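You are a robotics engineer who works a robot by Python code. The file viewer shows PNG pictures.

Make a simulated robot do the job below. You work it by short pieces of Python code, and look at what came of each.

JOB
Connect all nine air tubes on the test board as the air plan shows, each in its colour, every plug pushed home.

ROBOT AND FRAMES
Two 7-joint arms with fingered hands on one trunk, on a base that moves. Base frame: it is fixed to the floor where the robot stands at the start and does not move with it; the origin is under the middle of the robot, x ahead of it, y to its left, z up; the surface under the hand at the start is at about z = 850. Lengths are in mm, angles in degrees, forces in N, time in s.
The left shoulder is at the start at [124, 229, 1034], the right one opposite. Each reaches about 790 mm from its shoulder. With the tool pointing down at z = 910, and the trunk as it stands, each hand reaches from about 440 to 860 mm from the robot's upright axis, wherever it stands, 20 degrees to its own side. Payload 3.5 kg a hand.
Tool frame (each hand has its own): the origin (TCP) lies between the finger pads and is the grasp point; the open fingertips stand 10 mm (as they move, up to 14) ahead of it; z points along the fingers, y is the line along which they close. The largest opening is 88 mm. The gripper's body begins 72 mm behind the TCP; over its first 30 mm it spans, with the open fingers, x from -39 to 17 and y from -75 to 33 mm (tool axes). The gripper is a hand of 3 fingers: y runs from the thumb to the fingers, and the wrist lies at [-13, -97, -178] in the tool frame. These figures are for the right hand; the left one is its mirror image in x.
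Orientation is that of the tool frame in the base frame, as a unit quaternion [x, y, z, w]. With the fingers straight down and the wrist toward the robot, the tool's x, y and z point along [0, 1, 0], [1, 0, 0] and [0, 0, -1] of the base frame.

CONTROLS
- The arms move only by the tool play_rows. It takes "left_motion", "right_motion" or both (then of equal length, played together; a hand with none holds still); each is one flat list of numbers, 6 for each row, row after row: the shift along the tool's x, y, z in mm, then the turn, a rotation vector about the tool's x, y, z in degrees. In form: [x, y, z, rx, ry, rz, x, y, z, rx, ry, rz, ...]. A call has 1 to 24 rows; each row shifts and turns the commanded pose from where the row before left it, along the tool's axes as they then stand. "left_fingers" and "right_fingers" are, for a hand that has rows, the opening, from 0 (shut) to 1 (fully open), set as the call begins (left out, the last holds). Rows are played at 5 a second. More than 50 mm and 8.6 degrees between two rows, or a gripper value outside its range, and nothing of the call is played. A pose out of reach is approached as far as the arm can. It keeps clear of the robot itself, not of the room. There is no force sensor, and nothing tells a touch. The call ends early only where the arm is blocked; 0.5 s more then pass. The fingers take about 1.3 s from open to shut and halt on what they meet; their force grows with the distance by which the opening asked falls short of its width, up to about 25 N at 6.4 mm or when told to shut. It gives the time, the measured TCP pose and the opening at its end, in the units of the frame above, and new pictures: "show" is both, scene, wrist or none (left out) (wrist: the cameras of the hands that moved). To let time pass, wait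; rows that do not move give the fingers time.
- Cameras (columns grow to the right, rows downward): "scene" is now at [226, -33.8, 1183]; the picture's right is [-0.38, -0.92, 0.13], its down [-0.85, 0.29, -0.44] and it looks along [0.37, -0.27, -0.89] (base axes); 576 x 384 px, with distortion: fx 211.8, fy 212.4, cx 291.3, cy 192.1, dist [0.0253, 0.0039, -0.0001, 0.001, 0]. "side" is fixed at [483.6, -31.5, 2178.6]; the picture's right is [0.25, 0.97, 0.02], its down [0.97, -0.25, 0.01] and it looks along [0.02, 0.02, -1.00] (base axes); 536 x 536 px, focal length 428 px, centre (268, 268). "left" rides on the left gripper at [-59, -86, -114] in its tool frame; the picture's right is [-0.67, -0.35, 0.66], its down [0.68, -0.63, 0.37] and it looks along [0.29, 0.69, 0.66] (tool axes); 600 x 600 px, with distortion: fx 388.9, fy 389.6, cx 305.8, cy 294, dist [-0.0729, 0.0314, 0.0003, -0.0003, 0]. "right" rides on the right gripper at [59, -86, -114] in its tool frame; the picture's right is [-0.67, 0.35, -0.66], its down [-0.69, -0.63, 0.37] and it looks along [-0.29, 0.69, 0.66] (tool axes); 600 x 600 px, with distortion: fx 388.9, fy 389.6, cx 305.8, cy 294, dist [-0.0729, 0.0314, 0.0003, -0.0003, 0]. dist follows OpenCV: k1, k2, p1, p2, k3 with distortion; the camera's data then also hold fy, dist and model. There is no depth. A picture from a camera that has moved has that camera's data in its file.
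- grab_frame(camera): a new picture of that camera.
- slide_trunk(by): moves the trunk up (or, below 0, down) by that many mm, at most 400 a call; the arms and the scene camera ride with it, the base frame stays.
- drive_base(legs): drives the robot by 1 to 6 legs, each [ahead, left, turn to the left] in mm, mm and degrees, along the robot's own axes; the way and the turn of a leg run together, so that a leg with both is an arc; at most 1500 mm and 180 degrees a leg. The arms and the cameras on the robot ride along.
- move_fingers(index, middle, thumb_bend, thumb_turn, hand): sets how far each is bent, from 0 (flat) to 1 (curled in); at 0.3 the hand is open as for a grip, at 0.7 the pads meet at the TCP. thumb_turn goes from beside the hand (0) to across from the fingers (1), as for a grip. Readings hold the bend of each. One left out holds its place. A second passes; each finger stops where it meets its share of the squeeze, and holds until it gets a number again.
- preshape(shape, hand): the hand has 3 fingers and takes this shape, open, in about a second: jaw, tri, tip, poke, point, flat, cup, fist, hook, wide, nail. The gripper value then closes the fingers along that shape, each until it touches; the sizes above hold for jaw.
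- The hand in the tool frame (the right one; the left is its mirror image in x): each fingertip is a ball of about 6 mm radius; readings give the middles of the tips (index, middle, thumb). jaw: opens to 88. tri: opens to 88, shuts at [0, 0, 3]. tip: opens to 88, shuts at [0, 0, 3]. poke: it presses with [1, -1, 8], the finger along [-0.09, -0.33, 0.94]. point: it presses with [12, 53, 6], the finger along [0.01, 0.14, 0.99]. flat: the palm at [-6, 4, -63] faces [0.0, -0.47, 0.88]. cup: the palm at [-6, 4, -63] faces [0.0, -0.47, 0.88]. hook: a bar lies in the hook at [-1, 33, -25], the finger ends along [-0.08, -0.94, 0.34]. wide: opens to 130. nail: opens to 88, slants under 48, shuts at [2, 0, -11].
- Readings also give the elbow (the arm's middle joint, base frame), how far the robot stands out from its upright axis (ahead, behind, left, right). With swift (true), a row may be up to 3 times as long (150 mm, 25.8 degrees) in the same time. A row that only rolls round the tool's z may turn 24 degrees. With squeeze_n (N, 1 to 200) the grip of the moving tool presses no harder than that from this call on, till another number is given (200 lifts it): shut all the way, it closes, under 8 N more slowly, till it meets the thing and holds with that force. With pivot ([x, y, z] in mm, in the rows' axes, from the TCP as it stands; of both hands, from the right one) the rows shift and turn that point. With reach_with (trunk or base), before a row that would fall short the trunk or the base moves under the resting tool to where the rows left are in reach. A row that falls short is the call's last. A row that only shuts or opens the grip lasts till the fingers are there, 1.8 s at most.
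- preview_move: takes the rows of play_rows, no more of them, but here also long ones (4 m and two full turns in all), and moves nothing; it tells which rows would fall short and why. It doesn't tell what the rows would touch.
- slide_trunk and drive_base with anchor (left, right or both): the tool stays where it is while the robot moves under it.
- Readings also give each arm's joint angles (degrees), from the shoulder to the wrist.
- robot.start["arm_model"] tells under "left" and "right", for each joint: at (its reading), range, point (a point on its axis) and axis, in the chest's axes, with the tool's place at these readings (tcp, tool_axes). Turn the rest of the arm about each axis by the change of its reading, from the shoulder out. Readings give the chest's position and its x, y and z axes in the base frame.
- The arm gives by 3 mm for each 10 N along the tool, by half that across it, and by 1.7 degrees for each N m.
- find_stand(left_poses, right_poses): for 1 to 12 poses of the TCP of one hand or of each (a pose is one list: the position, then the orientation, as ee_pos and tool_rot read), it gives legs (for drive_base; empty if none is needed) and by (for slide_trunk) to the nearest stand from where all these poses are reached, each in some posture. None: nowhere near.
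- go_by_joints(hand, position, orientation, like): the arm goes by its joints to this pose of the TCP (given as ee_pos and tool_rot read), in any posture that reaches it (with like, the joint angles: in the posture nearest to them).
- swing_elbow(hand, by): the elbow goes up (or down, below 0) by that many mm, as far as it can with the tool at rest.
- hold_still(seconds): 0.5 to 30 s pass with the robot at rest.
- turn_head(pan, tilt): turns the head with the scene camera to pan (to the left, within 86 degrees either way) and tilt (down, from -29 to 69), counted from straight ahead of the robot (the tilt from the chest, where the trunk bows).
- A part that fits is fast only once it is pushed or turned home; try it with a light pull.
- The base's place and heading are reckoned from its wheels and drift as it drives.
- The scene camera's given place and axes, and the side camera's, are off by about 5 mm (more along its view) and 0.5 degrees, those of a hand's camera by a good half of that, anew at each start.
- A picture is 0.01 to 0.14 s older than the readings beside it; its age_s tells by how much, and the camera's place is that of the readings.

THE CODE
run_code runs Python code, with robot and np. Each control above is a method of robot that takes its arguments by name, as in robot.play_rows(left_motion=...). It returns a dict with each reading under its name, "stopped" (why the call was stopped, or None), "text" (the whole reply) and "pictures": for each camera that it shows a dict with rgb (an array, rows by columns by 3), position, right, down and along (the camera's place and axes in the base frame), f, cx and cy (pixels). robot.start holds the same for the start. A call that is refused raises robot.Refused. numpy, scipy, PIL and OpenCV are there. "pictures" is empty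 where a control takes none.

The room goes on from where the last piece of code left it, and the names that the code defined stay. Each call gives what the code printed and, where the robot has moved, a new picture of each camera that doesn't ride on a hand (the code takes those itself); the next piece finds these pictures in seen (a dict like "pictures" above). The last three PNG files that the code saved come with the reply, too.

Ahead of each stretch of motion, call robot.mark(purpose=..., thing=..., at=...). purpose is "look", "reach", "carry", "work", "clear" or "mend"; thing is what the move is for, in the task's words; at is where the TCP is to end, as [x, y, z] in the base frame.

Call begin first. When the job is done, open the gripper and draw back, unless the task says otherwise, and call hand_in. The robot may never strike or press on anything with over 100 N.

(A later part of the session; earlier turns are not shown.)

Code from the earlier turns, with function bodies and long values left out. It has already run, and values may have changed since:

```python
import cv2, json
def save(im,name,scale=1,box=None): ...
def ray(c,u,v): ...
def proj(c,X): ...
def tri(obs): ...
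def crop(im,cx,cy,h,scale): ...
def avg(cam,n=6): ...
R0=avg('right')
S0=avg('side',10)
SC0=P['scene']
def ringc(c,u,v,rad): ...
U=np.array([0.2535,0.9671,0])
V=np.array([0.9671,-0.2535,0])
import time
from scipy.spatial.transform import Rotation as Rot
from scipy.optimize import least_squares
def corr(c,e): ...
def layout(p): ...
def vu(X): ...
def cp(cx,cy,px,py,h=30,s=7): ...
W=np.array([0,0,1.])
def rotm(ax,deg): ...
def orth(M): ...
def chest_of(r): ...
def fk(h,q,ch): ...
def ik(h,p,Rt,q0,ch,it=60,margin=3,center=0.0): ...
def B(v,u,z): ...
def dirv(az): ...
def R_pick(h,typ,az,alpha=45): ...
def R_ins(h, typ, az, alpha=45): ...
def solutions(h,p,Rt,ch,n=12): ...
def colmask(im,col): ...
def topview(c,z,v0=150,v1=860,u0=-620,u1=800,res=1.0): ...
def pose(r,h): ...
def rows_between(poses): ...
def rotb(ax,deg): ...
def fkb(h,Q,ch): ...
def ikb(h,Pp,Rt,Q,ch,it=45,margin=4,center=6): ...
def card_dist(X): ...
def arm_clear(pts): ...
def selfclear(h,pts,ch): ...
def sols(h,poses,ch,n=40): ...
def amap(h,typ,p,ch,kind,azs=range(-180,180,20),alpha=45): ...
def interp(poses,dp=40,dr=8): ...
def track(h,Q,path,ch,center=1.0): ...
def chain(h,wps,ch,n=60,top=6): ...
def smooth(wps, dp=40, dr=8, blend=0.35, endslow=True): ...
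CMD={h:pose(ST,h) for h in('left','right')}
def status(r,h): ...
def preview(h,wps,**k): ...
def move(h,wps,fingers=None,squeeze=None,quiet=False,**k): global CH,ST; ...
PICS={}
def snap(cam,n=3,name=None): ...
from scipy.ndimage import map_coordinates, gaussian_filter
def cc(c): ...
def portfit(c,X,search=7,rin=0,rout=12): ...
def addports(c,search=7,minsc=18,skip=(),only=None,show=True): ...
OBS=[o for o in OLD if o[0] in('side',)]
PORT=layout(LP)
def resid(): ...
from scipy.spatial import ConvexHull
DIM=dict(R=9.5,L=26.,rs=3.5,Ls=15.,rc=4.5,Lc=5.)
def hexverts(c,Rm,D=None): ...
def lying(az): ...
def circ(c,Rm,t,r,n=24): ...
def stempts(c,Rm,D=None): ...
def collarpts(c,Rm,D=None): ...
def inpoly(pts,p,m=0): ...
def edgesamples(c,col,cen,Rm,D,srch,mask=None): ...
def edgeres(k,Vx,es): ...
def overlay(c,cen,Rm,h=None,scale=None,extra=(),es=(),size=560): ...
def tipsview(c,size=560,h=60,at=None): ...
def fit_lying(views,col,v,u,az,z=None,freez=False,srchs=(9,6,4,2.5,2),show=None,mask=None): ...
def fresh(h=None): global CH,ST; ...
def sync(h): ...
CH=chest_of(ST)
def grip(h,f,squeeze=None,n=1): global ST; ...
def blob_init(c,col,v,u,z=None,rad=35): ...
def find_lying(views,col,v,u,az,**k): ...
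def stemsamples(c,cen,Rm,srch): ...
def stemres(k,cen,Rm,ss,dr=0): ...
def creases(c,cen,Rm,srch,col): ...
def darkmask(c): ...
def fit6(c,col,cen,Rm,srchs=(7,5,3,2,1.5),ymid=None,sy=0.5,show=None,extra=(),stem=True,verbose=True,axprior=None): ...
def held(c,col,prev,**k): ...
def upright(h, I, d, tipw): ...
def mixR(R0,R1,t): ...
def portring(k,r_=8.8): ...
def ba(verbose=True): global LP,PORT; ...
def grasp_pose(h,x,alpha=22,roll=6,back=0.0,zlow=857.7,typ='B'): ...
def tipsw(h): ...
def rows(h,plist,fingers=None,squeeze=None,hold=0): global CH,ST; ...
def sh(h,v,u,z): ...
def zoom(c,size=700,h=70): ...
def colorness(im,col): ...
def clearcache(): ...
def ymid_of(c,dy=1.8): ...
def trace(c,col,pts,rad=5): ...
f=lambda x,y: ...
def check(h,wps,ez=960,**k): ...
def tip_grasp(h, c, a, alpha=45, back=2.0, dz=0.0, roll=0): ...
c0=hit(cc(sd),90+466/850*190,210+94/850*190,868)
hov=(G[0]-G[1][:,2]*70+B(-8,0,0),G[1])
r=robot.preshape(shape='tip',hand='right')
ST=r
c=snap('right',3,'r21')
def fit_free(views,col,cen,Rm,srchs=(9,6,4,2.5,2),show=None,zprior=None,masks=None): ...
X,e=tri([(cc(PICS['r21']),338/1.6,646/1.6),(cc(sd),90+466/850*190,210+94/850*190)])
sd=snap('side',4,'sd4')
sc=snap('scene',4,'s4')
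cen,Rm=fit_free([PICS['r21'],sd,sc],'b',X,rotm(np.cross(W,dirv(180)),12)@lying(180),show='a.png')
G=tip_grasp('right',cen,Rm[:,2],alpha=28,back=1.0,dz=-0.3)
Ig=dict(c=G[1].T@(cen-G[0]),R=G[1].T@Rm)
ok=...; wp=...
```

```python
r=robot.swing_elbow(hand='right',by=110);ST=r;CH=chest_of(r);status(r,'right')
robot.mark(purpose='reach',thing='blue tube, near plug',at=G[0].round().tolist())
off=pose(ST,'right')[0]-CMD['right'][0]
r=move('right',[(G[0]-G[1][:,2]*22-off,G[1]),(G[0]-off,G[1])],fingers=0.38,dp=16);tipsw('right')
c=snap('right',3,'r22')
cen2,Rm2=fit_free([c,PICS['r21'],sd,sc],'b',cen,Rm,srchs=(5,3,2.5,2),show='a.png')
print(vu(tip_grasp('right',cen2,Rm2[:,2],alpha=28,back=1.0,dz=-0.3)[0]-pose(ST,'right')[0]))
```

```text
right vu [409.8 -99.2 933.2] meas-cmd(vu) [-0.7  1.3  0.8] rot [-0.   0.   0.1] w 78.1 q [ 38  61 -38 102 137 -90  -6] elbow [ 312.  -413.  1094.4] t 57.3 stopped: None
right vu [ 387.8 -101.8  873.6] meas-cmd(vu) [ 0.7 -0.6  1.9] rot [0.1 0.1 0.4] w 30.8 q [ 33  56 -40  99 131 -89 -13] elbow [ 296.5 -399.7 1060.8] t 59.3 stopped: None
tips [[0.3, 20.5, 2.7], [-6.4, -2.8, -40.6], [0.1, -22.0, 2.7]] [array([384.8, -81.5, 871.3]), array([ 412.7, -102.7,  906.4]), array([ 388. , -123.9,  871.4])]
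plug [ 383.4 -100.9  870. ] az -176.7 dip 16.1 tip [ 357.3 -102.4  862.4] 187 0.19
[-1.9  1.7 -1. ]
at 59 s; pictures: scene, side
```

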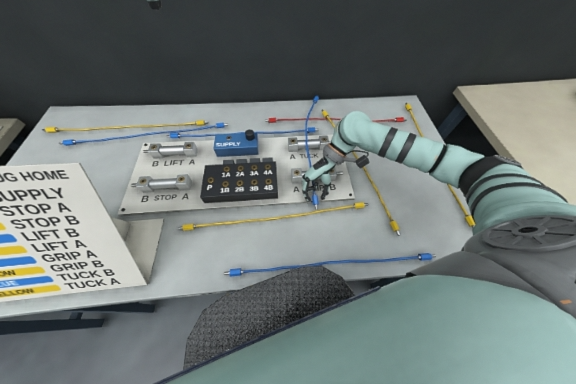

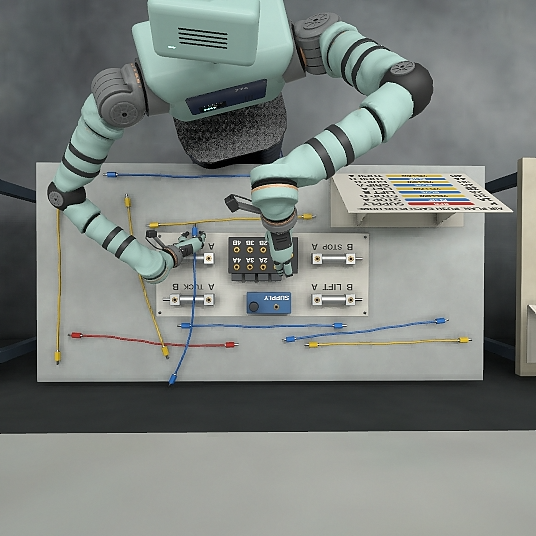

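```python
r=rows('right',[sh('right',-1.9,1.5,-1.2)],fingers=0,squeeze=10,hold=5);tipsw('right')
c=snap('right',2,'r23')
def ymid_of(c,dy=1.8): t=c['tips'];return (t[0][1]+t[2][1])/2+dy
tp,tR=c['tool'];I0=dict(c=tR.T@(cen2-tp),R=tR.T@Rm2);print(I0['c'])
I1=held(c,'b',I0,ymid=ymid_of(c),sy=0.2)
robot.mark(purpose='carry',thing='blue tube, near plug, to port 4A',at=(PORT['4A']+15*W).round().tolist())
R0_=CMD['right'][1]
r=move('right',[sh('right',-5,3,35),(B(325,-45,955),rotm(W,-10)@R0_)],fingers=0,squeeze=20,dp=25);tipsw('right')
c2=snap('right',2,'r24');I2=held(c2,'b',I1,ymid=ymid_of(c2),sy=0.2);save(np.hstack([I1['img'],I2['img']]),'a.png');save(c2,'b.png',1.4)
```

```text
right vu [385.4 -99.8 871.6] meas-cmd(vu) [0.2 0.  1.1] rot [0.1 0.1 0.4] w 13.6 q [ 32  56 -41  99 131 -89 -13] elbow [ 296.5 -403.  1061.3] t 60.9 stopped: None
tips [[0.0, 11.8, 2.6], [-7.4, -3.2, -43.1], [0.6, -12.0, 1.6]] [array([383.4, -88.1, 869.2]), array([ 412.4, -100.9,  906.1]), array([ 385. , -111.9,  870.5])]
[ 1.10880327 -0.98060103  2.45799486]
in hand: centre [1.1 1.7 5.2] axis pitch 47.2 yaw 0.1 tip [21.1  1.7 23.8] n 42 14 17 med 0.11 dr 0.44 | world tilt 75.3
right vu [324.3 -43.  956.4] meas-cmd(vu) [-0.5  1.9  1.4] rot [-0.2 -0.2  0.3] w 0.0 q [ 35  61 -40 124 119 -75  14] elbow [ 300.7 -417.5 1088.4] t 62.6 stopped: None
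tips [[2.4, 2.9, 2.5], [-7.4, -3.2, -43.1], [-2.2, -1.9, 0.4]] [array([321.4, -39.8, 955.3]), array([350.5, -49. , 991.1]), array([325.9, -45.1, 955. ])]
in hand: centre [-0.9  2.3  7.5] axis pitch 48.3 yaw 0.5 tip [19.5  2.5 25.6] n 0 0 0 med nan dr 0.00 | world tilt 76.1
at 63 s; pictures: scene, side, a.png, b.png
```

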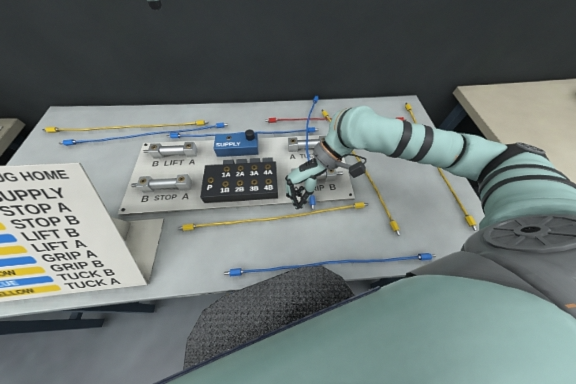

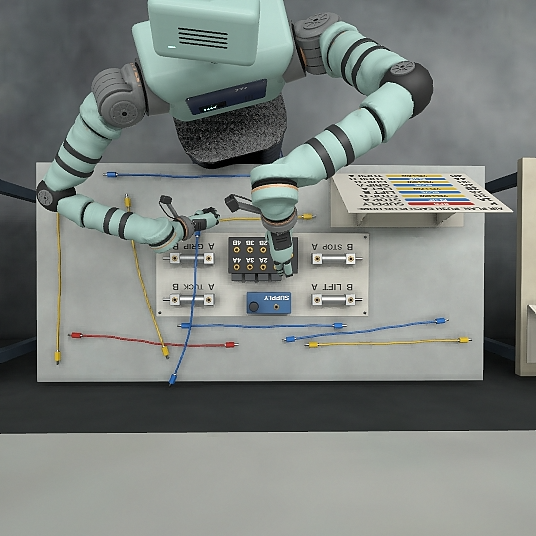

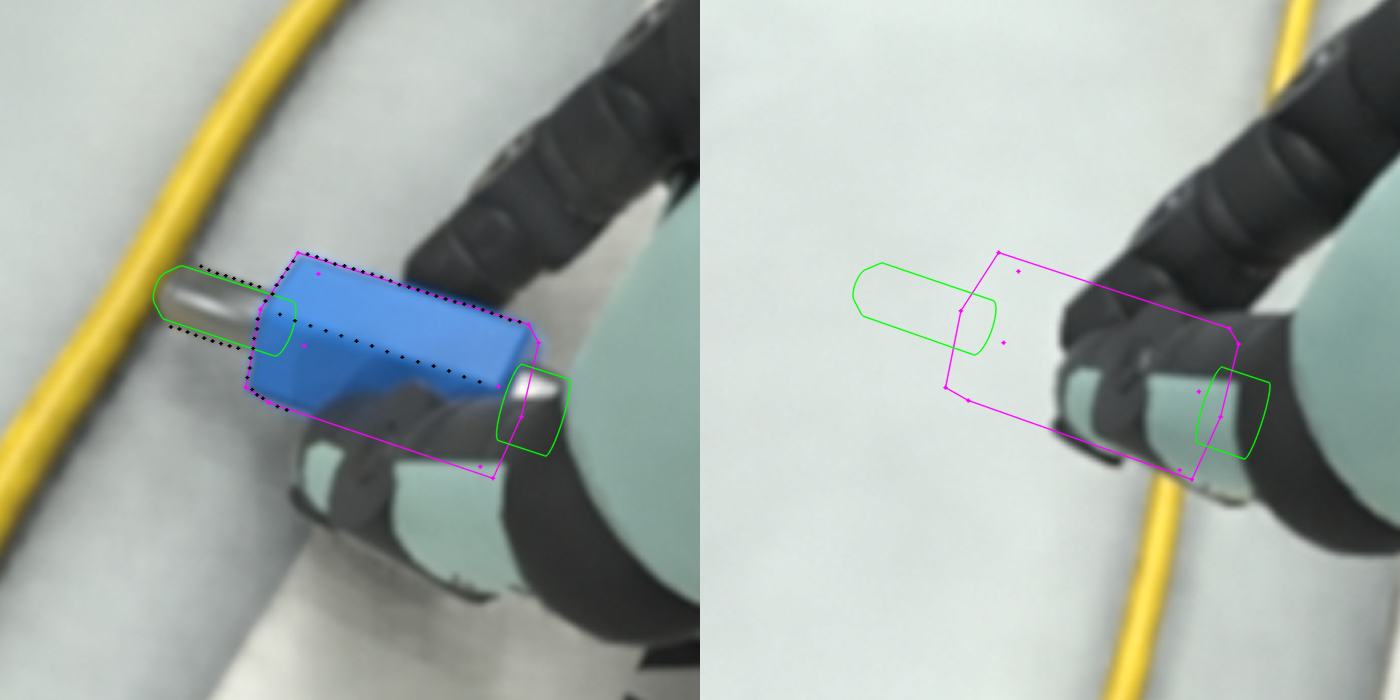

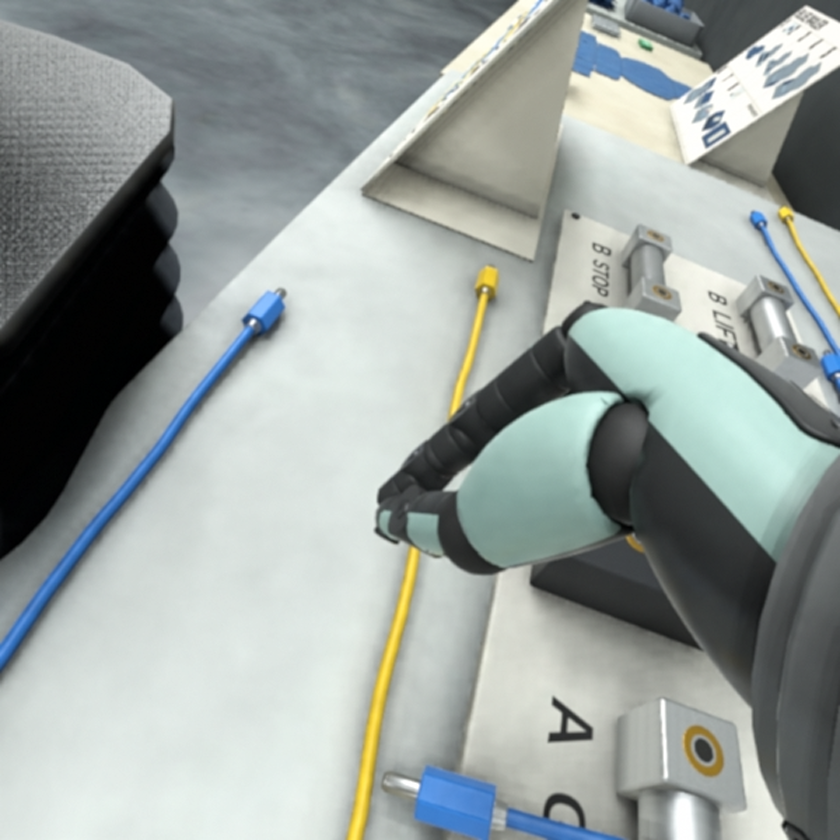

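```python
sd=snap('side',4,'sd5');sc=snap('scene',4,'s5')
X,e=tri([(cc(c2),455/1.4,803/1.4),(cc(sd),197,231.5)]);print(vu(X),e)
cen,Rm=fit_free([c2,sd,sc],'b',X,Rm2,show='a.png')
print(np.degrees(np.arcsin(Rm[2,:2])))
G=tip_grasp('right',cen,Rm[:,2],alpha=28,back=1.0,dz=0.5,roll=12);print(G[1][:,1]@W)
save(np.hstack([zoom(PICS['r10'],560,50),zoom(PICS['r11'],560,50),zoom(PICS['r23'],560,50)]),'b.png')
```

```text
[383.  -92.  866.4] [array([0.5, 1.2]), array([ 0.1, -0.1])]
plug [380.8 -92.  872.2] az 179.8 dip 16.4 tip [354.7 -91.9 864.5] 106 0.17
[ 3.29206434 73.21209102]
-0.20791169081775965
at 63 s; pictures: a.png, b.png
```

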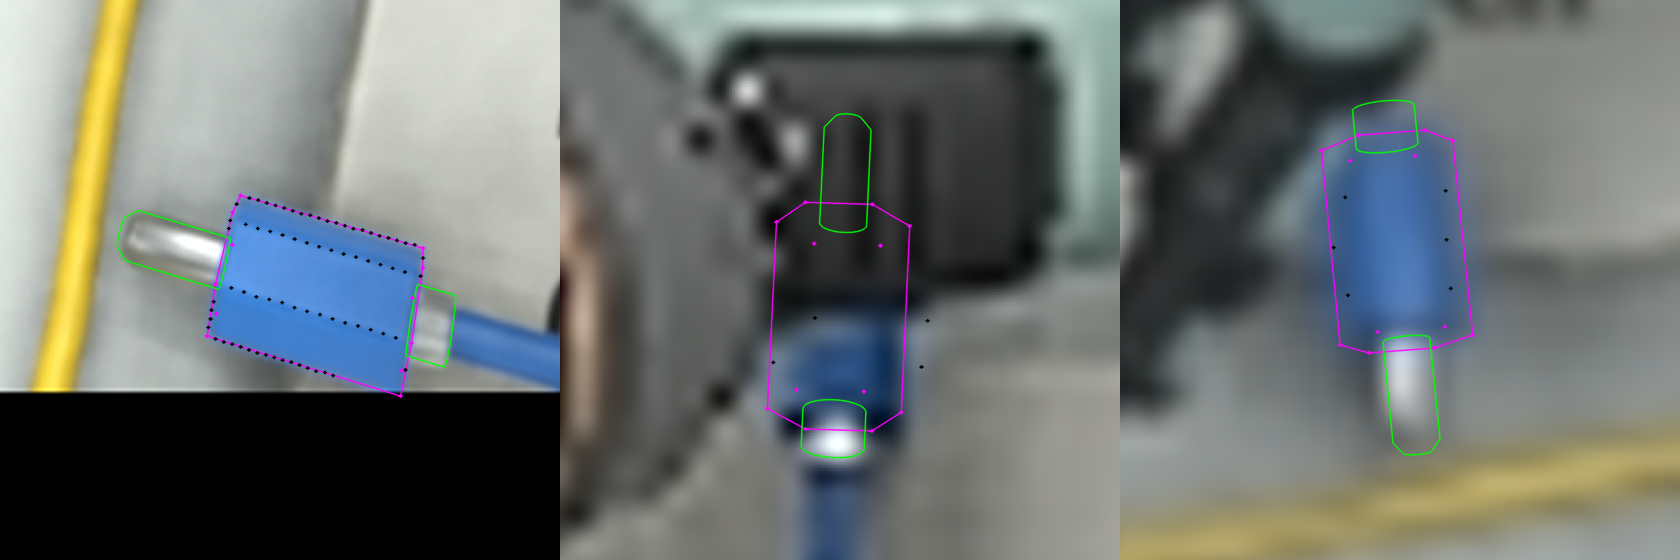

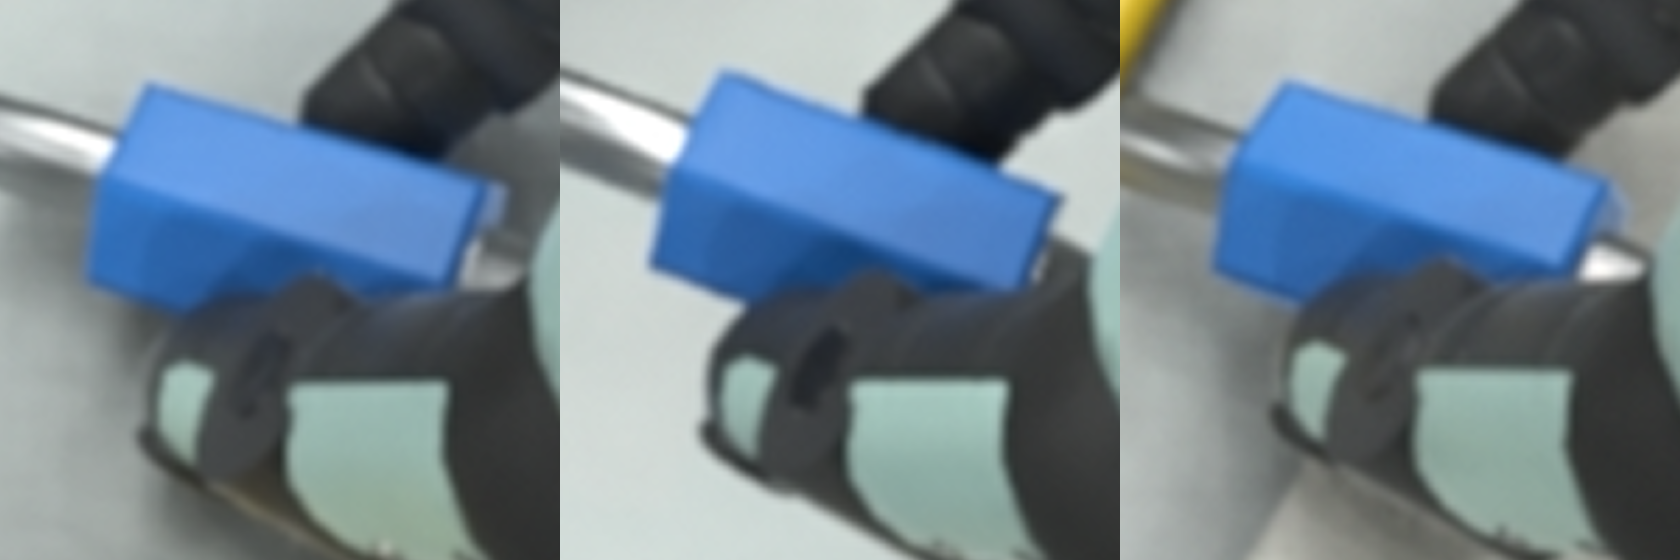

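```python
cen[2]=869
G=tip_grasp('right',cen,Rm[:,2],alpha=25,back=-1.0,dz=0,roll=27)
robot.mark(purpose='mend',thing='blue tube, near plug: take it again by its flats',at=G[0].round().tolist())
hov=(G[0]-G[1][:,2]*40,G[1])
wp=[(hov[0]+B(-10,10,25),mixR(CMD['right'][1],hov[1],0.7)),hov]
ok,T=check('right',wp+[G]);assert ok
r=move('right',wp,fingers=0.4,squeeze=200,dp=25,dr=7);tipsw('right')
c=snap('right',3,'r25');save(c,'b.png',1.4)
cen,Rm=fit_free([c,c2,sc],'b',cen,Rm,show='a.png');print(np.degrees(np.arcsin(Rm[2,:2])))
```

```text
track {'Q': [50.0, 55.0, -59.0, 103.0, 118.0, -94.0, 19.0], 'err': 0.0, 'mg': 24.0, 'ez': 1093.0, 'card': 393.0, 'self': 187.0, 'trav': 28.0}
6 rows: every row is in reach
right vu [397.9 -72.2 904.6] meas-cmd(vu) [-0.4  1.6  1.4] rot [0.3 0.2 0.2] w 33.3 q [ 56  54 -59 102 123 -98  23] elbow [ 363.1 -347.9 1115.2] t 64.3 stopped: None
tips [[-0.8, 23.7, 2.9], [-7.1, -3.3, -39.1], [-0.4, -23.7, 3.2]] [array([397.5, -52.5, 891.1]), array([421. , -60.4, 934.9]), array([396.9, -94.7, 912.7])]
plug [382.5 -90.4 864.4] az 179.8 dip 15.9 tip [356.3 -90.3 857. ] 199 0.27
[ 1.25670897 74.06541507]
at 64 s; pictures: scene, side, b.png, a.png
```

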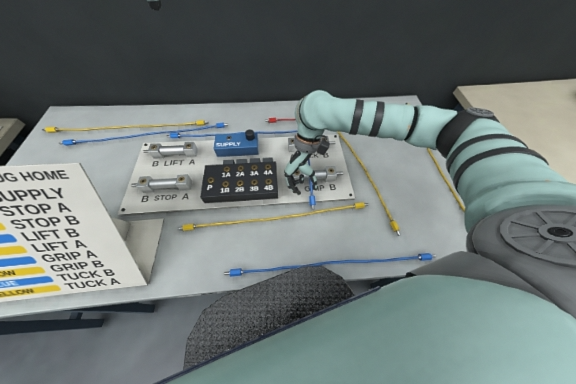

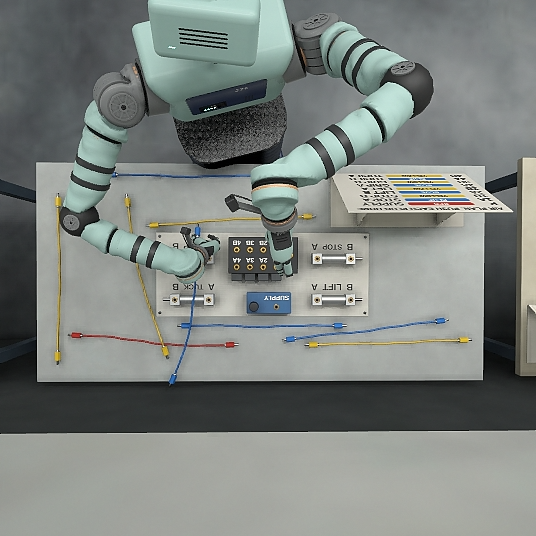

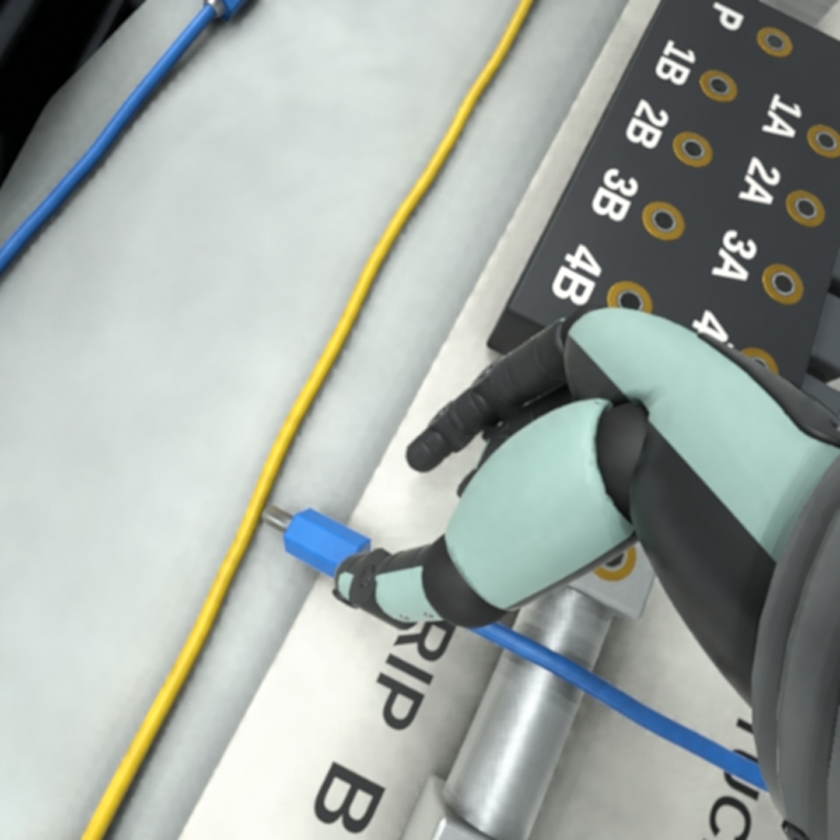

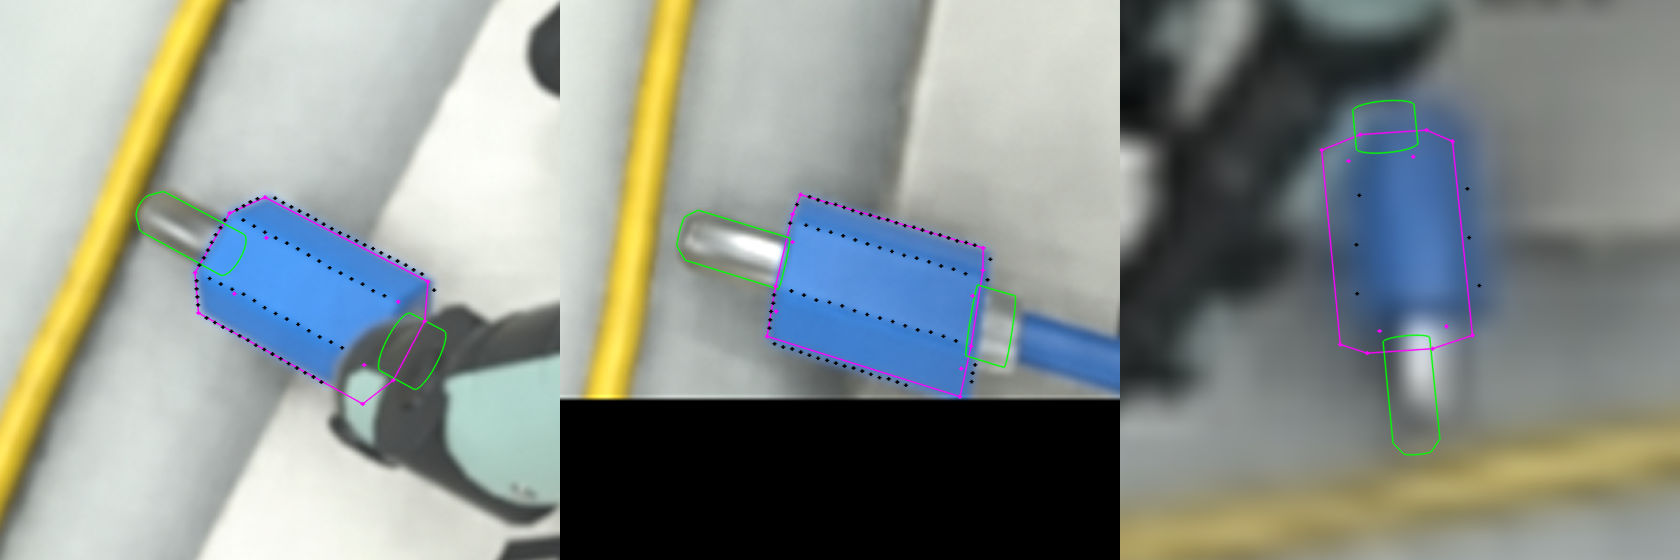

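```python
addports(PICS['r25'],search=9);s,sd_=ba();resid()
G_=[];seen_=set()
for cn,c_,k,u,v in OBS:
    if id(c_) not in seen_: seen_.add(id(c_));G_.append(c_)
for j,c_ in enumerate(G_): print(c_['cam'],s.x[41+6*j:47+6*j].round(2))
cen,Rm=fit_free([c,c2],'b',cen,Rm)
cen,Rm=fit_free([c,c2,sc],'b',cen,Rm)
cen_,Rm_=fit_free([PICS['r22'],PICS['r21'],PICS['sd4'],PICS['s4']],'b',cen2,Rm2)
print('board corner',*(lambda t:(vu(t[0]),t[1]))(tri([(cc(S0),156,232.7),(cc(SC0),976/2.5-.3,458/2.5-.3),(cc(R0),96/1.5-.17,746/1.5-.17),(cc(PICS['r5']),697/1.6,733/1.6)])))
```

```text
right 1A(1.8,-1.6|64/20) 1B(1.6,-1.4|69/5) 2A(1.7,-1.8|71/4) 2B(1.8,-1.6|78/5) 3A(1.8,-2.1|81/5) 3B(1.9,-1.8|86/5) P(1.6,-1.3|64/5)
LP [431.39 -82.27  14.66 896.5  894.57 900.19  39.98  51.96 161.83  16.01
 120.   171.91 243.73 -83.95 101.9   25.91 150.7 ] sd [0.32 0.49 0.05 0.38 0.4  0.72] rms 0.39
left [-3.   -2.05 -2.05  0.08  0.14  0.39] [1.01 0.93 0.56 0.1  0.11 0.09]
right [ 1.84  1.13 -3.43  0.05  0.08  0.1 ] [0.46 0.47 0.29 0.06 0.05 0.04]

 side 2A [ 0. -0.] 3A [ 0.1 -0. ] 4A [ 0. -0.] 2B [ 0.  -0.1] 3B [0. 0.] 4B [-0.  0.] P [-0. -0.] SUP [-0.  0.] STOPA [ 0.1 -0. ] STOPB [ 0. -0.] LIFTA [-0.1 -0. ] LIFTB [-0.   0.1] GRIPA [ 0.1 -0. ] GRIPB [ 0.  -0.1] TUCKA [-0.   0.2] TUCKB [-0.   0.2] 
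 scene 1A [-0.1  0.1] 1B [-0.2  0. ] 2A [-0.1  0. ] 2B [-0.1  0.1] 3A [-0.1  0. ] 3B [-0.1  0. ] 4A [-0.1  0. ] 4B [-0.1  0. ] P [-0.1  0. ] STOPA [-0.2  0. ] LIFTB [-0.2 -0. ] GRIPA [-0.2  0.1] GRIPB [-0.1  0.1] 
 scene STOPA [ 0.  -0.1] STOPB [0.3 0. ] 
 left 1A [-0.5  0.1] 1B [-0.5  0.1] 2A [-0.5  0.1] 2B [-0.5  0.1] 3A [-0.4  0. ] P [-0.4  0.1] SUP [-0.4  0.2] STOPB [-0.5  0.3] LIFTA [-0.4  0.2] 
 right 4A [ 0.3 -0. ] SUP [0.4 0.2] GRIPA [ 0. -0.] GRIPB [-0.  0.] TUCKA [0.1 0.1] TUCKB [-0.   0.2] 
 left 1A [ 0.4 -0.1] 1B [ 0.3 -0.1] 2A [ 0.4 -0.1] 2B [ 0.4 -0.1] 3A [ 0.5 -0. ] P [ 0.4 -0.2] SUP [ 0.4 -0.1] STOPA [ 0.3 -0.2] LIFTA [ 0.5 -0.2] LIFTB [ 0.4 -0.2] 
 right SUP [-0.1 -0.2] GRIPA [ 0. -0.] GRIPB [ 0.2 -0.1] TUCKA [ 0.  -0.1] TUCKB [ 0.1 -0.1] 
 right 3A [0.6 0. ] 3B [0.7 0.1] 4A [0.7 0.2] 4B [0.8 0.2] GRIPA [0.9 0.2] 
 right 4A [-0.3  0.3] 4B [-0.1  0.3] GRIPA [-0.1  0.2] 
 right 1A [ 0.4 -0.8] 1B [ 0.4 -1. ] 2A [ 0.5 -0.9] 2B [ 0.5 -1.2] 3A [ 0.6 -0.9] 3B [ 0.7 -1.3] 4A [ 0.6 -0.9] 4B [ 0.8 -1.4] 
 right 1A [-0.1 -0.5] 1B [-0.1 -0.5] 2B [-0.1 -0.5] P [-0.1 -0.5] 
 right 1A [-1.4  1.1] 1B [-1.1  1. ] 2A [-1.2  1.2] 2B [-1.2  1.1] 3A [-1.3  1.4] 3B [-1.3  1.3] P [-1.2  1. ] 
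side [ 0.01 -0.   -0.01 -0.    0.   -0.  ]
scene [-0.08  0.05 -0.03 -0.01 -0.02  0.  ]
scene [ 0.07 -0.03  0.02  0.01  0.01 -0.  ]
left [-0.17 -0.02 -0.09 -0.02 -0.04 -0.  ]
right [-0.04 -0.02  0.07 -0.03  0.01  0.04]
left [ 0.13 -0.01  0.07  0.02  0.05  0.01]
right [ 0.07 -0.01 -0.05  0.02  0.   -0.02]
right [ 0.23  0.09 -0.12 -0.01  0.04  0.01]
right [-0.    0.06  0.07 -0.02 -0.01  0.01]
right [ 0.19 -0.41  0.01  0.01  0.02 -0.02]
right [-0.04 -0.19 -0.02  0.03 -0.01 -0.01]
right [-0.47  0.58  0.02 -0.01 -0.05 -0.  ]
plug [382.2 -90.4 864.5] az 179.8 dip 16.2 tip [356.1 -90.3 857. ] 194 0.28
plug [382.2 -90.4 864.6] az 179.8 dip 16.4 tip [356.1 -90.3 856.9] 198 0.27
plug [ 383.1 -100.8  869.6] az -176.9 dip 16.3 tip [ 357.  -102.2  861.9] 186 0.19
board corner [ 385.9 -220.2  856. ] [array([-0.3, -0.4]), array([-0.8,  0.4]), array([0.6, 0.7]), array([ 2.7, -0.8])]
at 64 s; pictures: none, as the robot has not moved
```

```python
def render_poly(polys,x0,y0,n,ss=6):
    im=np.zeros((n*ss,n*ss),np.uint8)
    for P_,val in polys:
        hv=ConvexHull(P_).vertices;cv2.fillConvexPoly(im,np.int32(np.round(((P_[hv]-[x0,y0]+0.5)*ss-0.5)*16)),int(val),cv2.LINE_AA,4)
    return im.astype(float)/255
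def match(ch,polys,ctr,n,sig=0.9,ss=6,wrad=None,search=3):
    x0,y0=int(round(ctr[0]))-n//2,int(round(ctr[1]))-n//2
    if x0<0 or y0<0 or x0+n>ch.shape[1] or y0+n>ch.shape[0]: return None
    T=gaussian_filter(render_poly(polys,x0-6,y0-6,n+12,ss),sig*ss);patch=ch[y0:y0+n,x0:x0+n]
    yy,xx=np.mgrid[0:n,0:n];w=(np.hypot(xx+x0-ctr[0],yy+y0-ctr[1])<=(wrad or n/2))
    def res(o):
        t=map_coordinates(T,[(yy[w]+6-o[1]+0.5)*ss-0.5,(xx[w]+6-o[0]+0.5)*ss-0.5],order=1)
        A=np.stack([t,np.ones_like(t)],1);co=np.linalg.lstsq(A,patch[w],rcond=None)[0]
        if co[0]<0: co=np.array([0,patch[w].mean()])
        return A@co-patch[w]
    g=[(np.sum(res((a,b))**2),a,b) for a in np.arange(-search,search+.1,1) for b in np.arange(-search,search+.1,1)];_,a,b=min(g)
    s=least_squares(res,[a+.01,b+.01],diff_step=None,x_scale=1,jac=lambda p:np.stack([(res(p+[.1,0])-res(p-[.1,0]))*5,(res(p+[0,.1])-res(p-[0,.1]))*5],1))
    return s.x,1-np.sum(s.fun**2)/np.sum((patch[w]-patch[w].mean())**2)
def lowres_ports(c,add=True,skip=()):
    k=cc(c);im=np.array(c['rgb']).astype(float);ch=im[...,0]-im[...,2];out=[]
    for nm,X in PORT.items():
        if nm in skip: continue
        p=proj(k,X);m=match(ch,[(proj(k,circ(X,np.eye(3),0,8.8)),255),(proj(k,circ(X,np.eye(3),0,4.7)),0)],p,13,sig=1.1,wrad=5.5,search=2)
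        if m and m[1]>0.85:
            out.append('%s(%.2f,%.2f|%.2f)'%(nm,*m[0],m[1]))
            if add: OBS.append((c['cam'],c,nm,*(p+m[0])))
    print(' '.join(out))
lowres_ports(PICS['s1']);lowres_ports(PICS['s5'],add=False);lowres_ports(PICS['sd5'],add=False)
ba();lowres_ports(PICS['s5'],add=False)
def plug_px(c,col,cen,Rm):
    k=cc(c);im=np.array(c['rgb']).astype(float);r_,g_,b_=im[...,0],im[...,1],im[...,2]
    ch={'y':(r_+g_)/2-b_,'b':b_-r_,'r':r_-(g_+b_)/2}[col];p=proj(k,cen);sc=k['f']/((cen-k['position'])@k['along'])
    polys=[(proj(k,np.vstack([circ(cen,Rm,-18,3),circ(cen,Rm,-45,3)])),255),(proj(k,hexverts(cen,Rm)),255)]
    m=match(ch,polys,p,int(56*sc)|1,sig=1.1,wrad=24*sc)
    return (p+m[0],m[1]) if m else None
def tri_w(obs):
    A=np.zeros((3,3));b=np.zeros(3)
    for c,p,sg in obs:
        o,r_=ray(cc(c),*p);M=(np.eye(3)-np.outer(r_,r_))/sg**2;A+=M;b+=M@o
    X=np.linalg.solve(A,b);return X,np.sqrt(np.diag(np.linalg.inv(A))),[np.round(proj(cc(c),X)-p,2) for c,p,sg in obs]
sd=snap('side',4,'sd6');sc=snap('scene',4,'s6')
ca,Ra=fit_free([c],'b',cen,Rm,srchs=(3,2))
o=[(c,proj(cc(c),ca),0.5)]
for cam in(sd,sc,PICS['s5']):
    m=plug_px(cam,'b',cen,Rm);print(m)
    if m[1]>0.85:o.append((cam,m[0],0.7))
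X,sg,e=tri_w(o);print(vu(X),sg,e)
o=[(PICS['r21'],proj(cc(PICS['r21']),cen_),0.5)]+[(cam,plug_px(cam,'b',cen_,Rm_)[0],0.7) for cam in(PICS['sd4'],PICS['s4'])];X2,sg,e=tri_w(o);print('before',vu(X2),e)
```

```text
1A(-0.04,-0.01|0.93) 1B(-0.04,0.01|0.93) 2A(0.14,-0.20|0.96) 2B(-0.05,-0.21|0.96) 3A(-0.05,-0.06|0.97) 3B(0.04,-0.04|0.96) 4A(0.01,0.05|0.97) 4B(0.01,0.04|0.96) P(0.02,0.01|0.93) STOPA(-0.13,-0.37|0.93) STOPB(-0.20,-0.26|0.91) LIFTA(-0.27,0.38|0.86) LIFTB(-0.16,-0.28|0.89) GRIPA(-0.03,-0.19|0.90) GRIPB(-0.01,-0.16|0.92) TUCKA(-0.12,-0.12|0.92) TUCKB(-0.07,-0.05|0.89)
1A(0.01,0.07|0.96) 1B(0.03,-0.05|0.95) 2A(-0.03,-0.12|0.96) 2B(-0.01,-0.12|0.97) 3A(0.07,-0.07|0.97) 3B(0.02,-0.16|0.98) 4A(-0.07,-0.03|0.97) 4B(0.06,0.04|0.97) P(0.03,0.05|0.92) STOPA(-0.02,-0.23|0.92) STOPB(-0.14,-0.26|0.90) LIFTB(-0.03,-0.34|0.86) TUCKA(-0.06,-0.22|0.92)
1B(1.45,-3.08|0.88) 2A(-0.02,0.02|0.95) 2B(-0.03,0.08|0.98) 3A(-0.07,0.02|0.96) 3B(-0.01,0.02|0.98) 4A(-0.01,0.04|0.97) 4B(-0.01,0.01|0.98) SUP(-0.03,0.06|0.92) STOPA(-0.06,0.05|0.95) STOPB(0.00,0.07|0.94) LIFTA(0.05,0.09|0.91) LIFTB(0.01,0.02|0.91) GRIPA(0.03,0.09|0.95) GRIPB(-0.02,0.18|0.95) TUCKA(-0.01,-0.04|0.88) TUCKB(0.04,-0.05|0.88)
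LP [431.37 -82.29  14.66 896.48 894.56 900.16  39.98  51.96 161.84  16.
 120.02 171.94 243.79 -83.93 101.91  25.94 150.71] sd [0.32 0.47 0.05 0.38 0.39 0.72] rms 0.43
left [-2.88 -2.09 -2.13  0.08  0.13  0.4 ] [1.   0.92 0.54 0.1  0.11 0.09]
right [ 1.83  1.12 -3.44  0.05  0.08  0.1 ] [0.46 0.46 0.28 0.05 0.05 0.04]
1A(0.03,0.10|0.96) 1B(0.05,-0.02|0.95) 2A(-0.02,-0.09|0.96) 2B(0.01,-0.09|0.97) 3A(0.08,-0.04|0.97) 3B(0.04,-0.13|0.97) 4A(-0.06,-0.01|0.97) 4B(0.07,0.07|0.97) P(0.05,0.10|0.92) STOPA(0.03,-0.18|0.91) STOPB(-0.07,-0.21|0.90) LIFTB(0.03,-0.28|0.85) TUCKA(-0.04,-0.20|0.92)
plug [383.  -90.2 870. ] az 179.8 dip 15.8 tip [356.9 -90.1 862.6] 100 0.14
(array([197.20534051, 230.48142199]), np.float64(0.8766269077886102))
(array([311.79120467, 199.99406779]), np.float64(0.9838089188967578))
(array([311.74468701, 200.03386448]), np.float64(0.9432636236092353))
[382.1 -90.7 870.8] [0.34842075 0.34691123 1.12026162] [array([-2.21, -0.08]), array([0.02, 0.52]), array([-0.12,  0.04]), array([-0.18, -0.1 ])]
before [ 382.8 -100.3  869.5] [array([ 0.03, -0.85]), array([-0.13,  0.36]), array([0.11, 0.28])]
at 64 s; pictures: none, as the robot has not moved
```

```python
def Iinit(pit,roll=0,c=(0.5,0.5,3.),h='right'):
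    mx=1 if h=='right' else -1
    a=np.array([mx*np.sin(np.radians(pit)),0,np.cos(np.radians(pit))]);x_=np.array([0,1.,0]);Rm=np.stack([x_,np.cross(a,x_),a],1)@rotm([0,0,1],roll)
    return dict(c=np.array(c,float),R=Rm,a=a,tip=np.array(c)+27.2*a)
def hexroll(I):
    y=I['R'].T@np.array([0,1.,0]);return (np.degrees(np.arctan2(y[1],y[0])))%60   # 0: corner to the fingers, 30: flat
def perp(I,c):
    t=(c['tips'][0]+c['tips'][2])/2;d=I['c']-t;a=I['a'];n=np.cross(a,[0,1.,0]);n*=np.sign(n[2]) if abs(n[2])>0.1 else 1
    return 'along %.1f y %.1f out %.1f roll %.0f'%(d@a,d[1],d@n,hexroll(I))
ims=[]
for nm,pit in[('r10',46),('r11',54),('r13',133),('r14',60),('r23',47),('r17',66),('r18',66)]:
    c_=PICS[nm];best=None
    for ro in(0,15,30,45):
        J=held(c_,'b',Iinit(pit,ro),verbose=False,ymid=ymid_of(c_,0.5),sy=3)
        sc_=J['cost']/J['n']
        if best is None or sc_<best[0]: best=(sc_,J)
    J=best[1];print(nm,J['c'].round(1),'pitch %.0f'%np.degrees(np.arctan2(J['a'][0],J['a'][2])),perp(J,c_),J['n'],round(J['cost'],3));ims.append(cv2.resize(J['img'],(420,420)))
save(np.vstack([np.hstack(ims[:4]),np.hstack(ims[4:]+[ims[0]*0])]),'a.png')
```

```text
r10 [2.6 0.2 1.5] pitch 47 along 0.7 y 1.3 out -2.9 roll 5 77 0.02
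r11 [ 3.3 -2.2 -0. ] pitch 57 along 0.8 y -2.0 out -3.3 roll 7 74 0.015
r13 [1.  2.4 4.7] pitch 135 along -2.5 y 2.5 out 0.9 roll 26 26 0.013
r14 [ 1.9 -2.6  0.3] pitch 69 along -0.5 y -2.3 out -2.0 roll 24 40 0.033
r23 [1.9 0.2 3.4] pitch 46 along 2.1 y 0.3 out -0.2 roll 57 73 0.01
r17 [ 0.9 -0.4  1.2] pitch 73 along -1.8 y 1.1 out -1.2 roll 17 55 0.024
r18 [ 2.1 -4.1  1.4] pitch 66 along -0.8 y -2.0 out -0.8 roll 49 66 0.028
at 64 s; pictures: a.png
```

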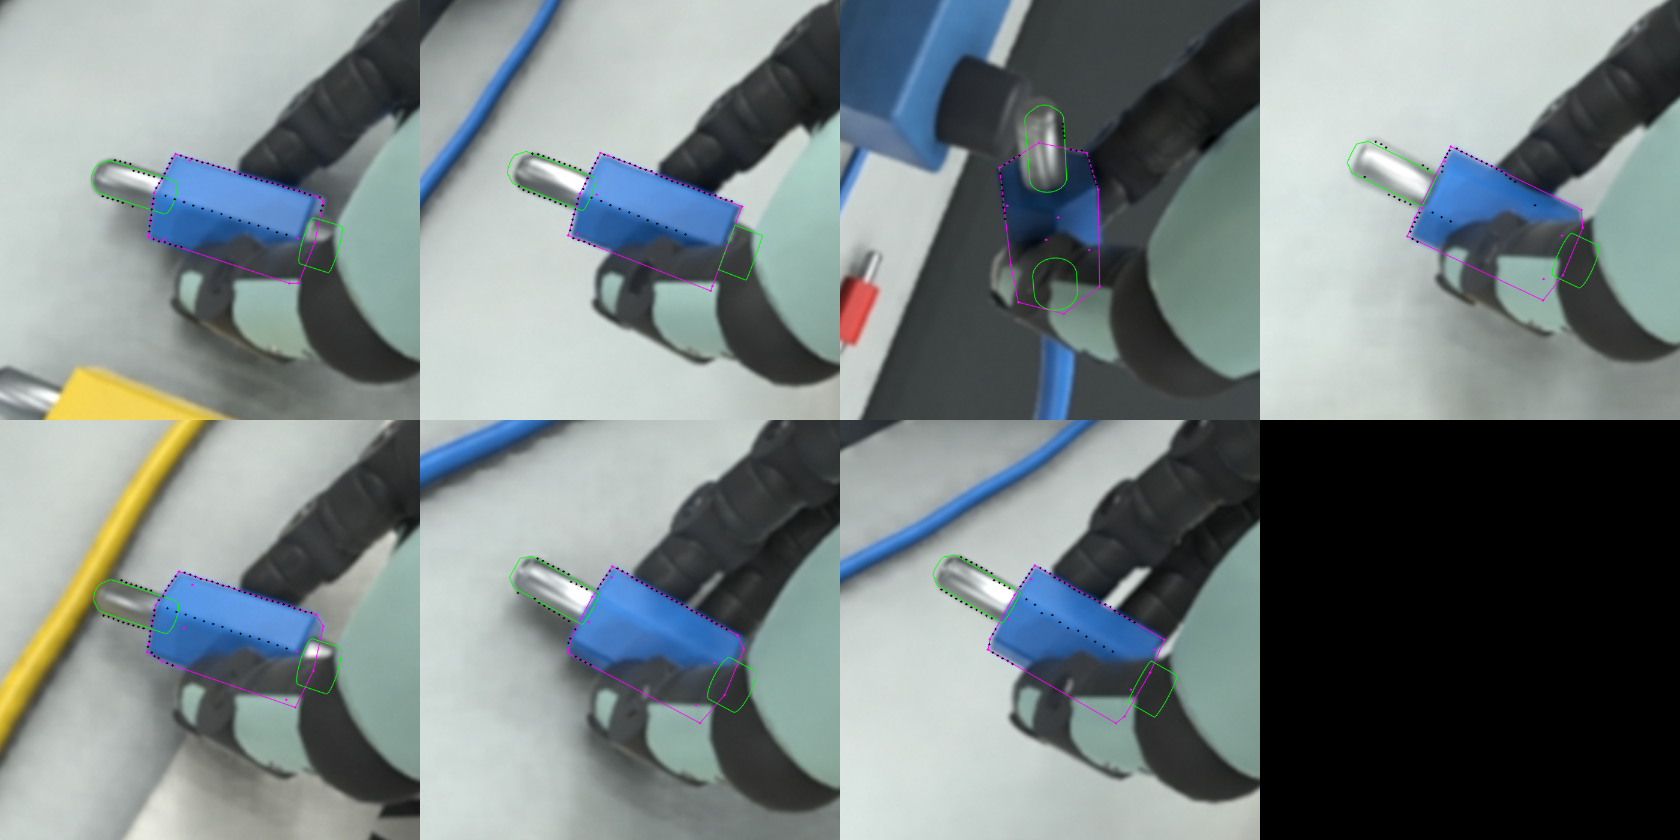

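```python
def tip_grasp(h,c,a,alpha=45,back=2.0,dz=0.0,roll=0):
    a=np.array(a)/np.linalg.norm(a);lat=np.cross(W,a);lat/=np.linalg.norm(lat);s=np.cross(lat,W)
    az=np.degrees(np.arctan2(s@U,s@V));R=R_pick(h,'B',az,alpha);mx=1 if h=='right' else -1
    if roll: R=rotm(a,roll*mx)@R
    return np.array(c)-a*back+dz*W-R@np.array([0.3*mx,0.3,1.8]),R
def goto(h,G,**k):
    # aim so that the measured pose lands on G
    off=pose(ST,h)[0]-CMD[h][0];return move(h,[(G[0]-off,G[1])],**k)
cen=B(382.6,-90.4,870.3)
G=tip_grasp('right',cen,Ra[:,2],alpha=25,back=1.0,roll=27)
robot.mark(purpose='reach',thing='blue tube, near plug',at=G[0].round().tolist())
r=goto('right',G,dp=14);tipsw('right');print(vu(G[0]-pose(ST,'right')[0]))
c=snap('right',3,'r26');tp,tR=c['tool']
J=fit6(c,'b',cen,Ra,sy=50);print(perp(J,c),vu(J['cw']));save(J['img'],'a.png')
```

```text
right vu [385.7 -86.9 876.3] meas-cmd(vu) [0.9 4.8 5.6] rot [-0.6 -0.2 -0.1] w 31.4 q [ 47  57 -56 107 114 -91  24] elbow [ 340.9 -375.6 1098.3] t 65.6 stopped: None
tips [[1.3, 18.2, 2.0], [-7.1, -3.3, -39.1], [-0.4, -23.7, 3.2]] [array([386. , -70.9, 867.3]), array([408.8, -78.9, 907.7]), array([ 381.5, -109.3,  883.6])]
[-1.2 -3.2 -4.2]
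in hand: centre [-0.  -2.3  8.6] axis pitch 48.7 yaw -0.4 tip [20.4 -2.5 26.5] n 53 28 17 med 0.15 dr 0.35 | world tilt 73.7
along 3.6 y 0.5 out 4.8 roll 25 [381.6 -91.8 870.1]
at 66 s; pictures: scene, side, a.png
```

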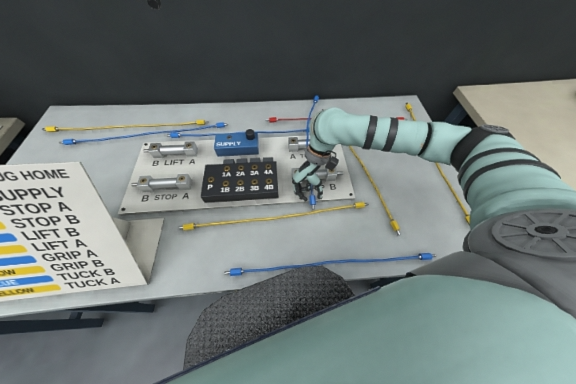

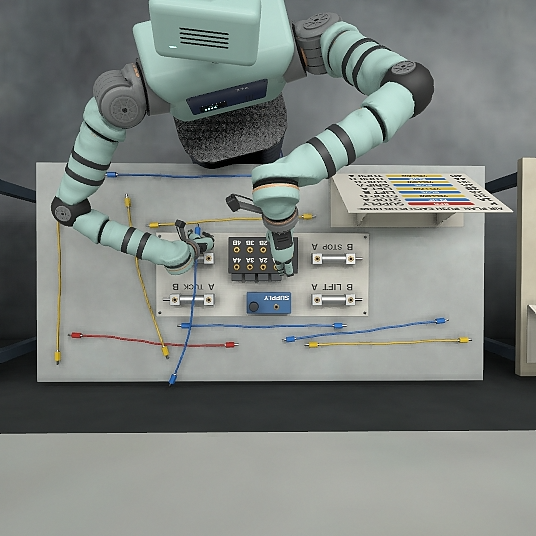

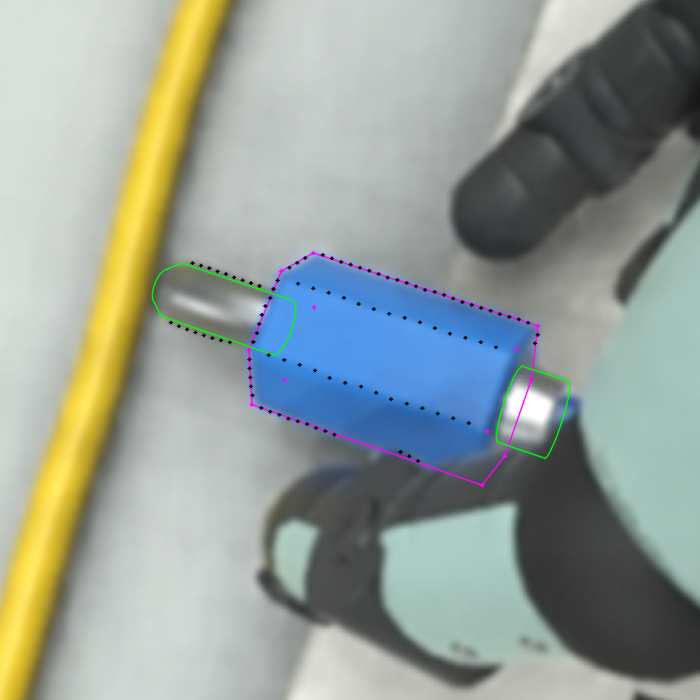

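```python
cen=B(381.8,-91.5,870.1)
G=tip_grasp('right',cen,J['Rw'][:,2],alpha=25,back=-2.5,roll=27,dz=0.5)
pm=pose(ST,'right')[0];off=B(0,1,1)
r=rows('right',[(pm+B(-1,-1,0.5),G[1]),(pm+B(-6,-3,-1),G[1]),(G[0]-off,G[1])]);tipsw('right');print(vu(G[0]-pose(ST,'right')[0]))
c=snap('right',3,'r27')
J=fit6(c,'b',cen,J['Rw'],sy=50);print(perp(J,c),vu(J['cw']));save(J['img'],'a.png')
```

```text
right vu [383.2 -88.4 877.7] meas-cmd(vu) [2.9 3.8 7.3] rot [-1.  -0.3  0.1] w 31.5 q [ 47  57 -55 108 114 -90  24] elbow [ 335.5 -381.  1100.5] t 66.7 stopped: None
tips [[-0.2, 20.9, 2.9], [-7.1, -3.3, -39.1], [-0.4, -23.7, 3.2]] [array([384.9, -70.7, 866.4]), array([406.1, -80.6, 909.3]), array([ 378.9, -110.8,  884.9])]
[-2.9 -2.8 -6.3]
in hand: centre [-2.8  0.5  8.8] axis pitch 49.3 yaw -0.8 tip [17.8  0.1 26.6] n 60 28 18 med 0.11 dr 0.34 | world tilt 74.0
along 1.8 y 1.9 out 6.0 roll 25 [381.9 -91.7 869.1]
at 67 s; pictures: scene, side, a.png
```

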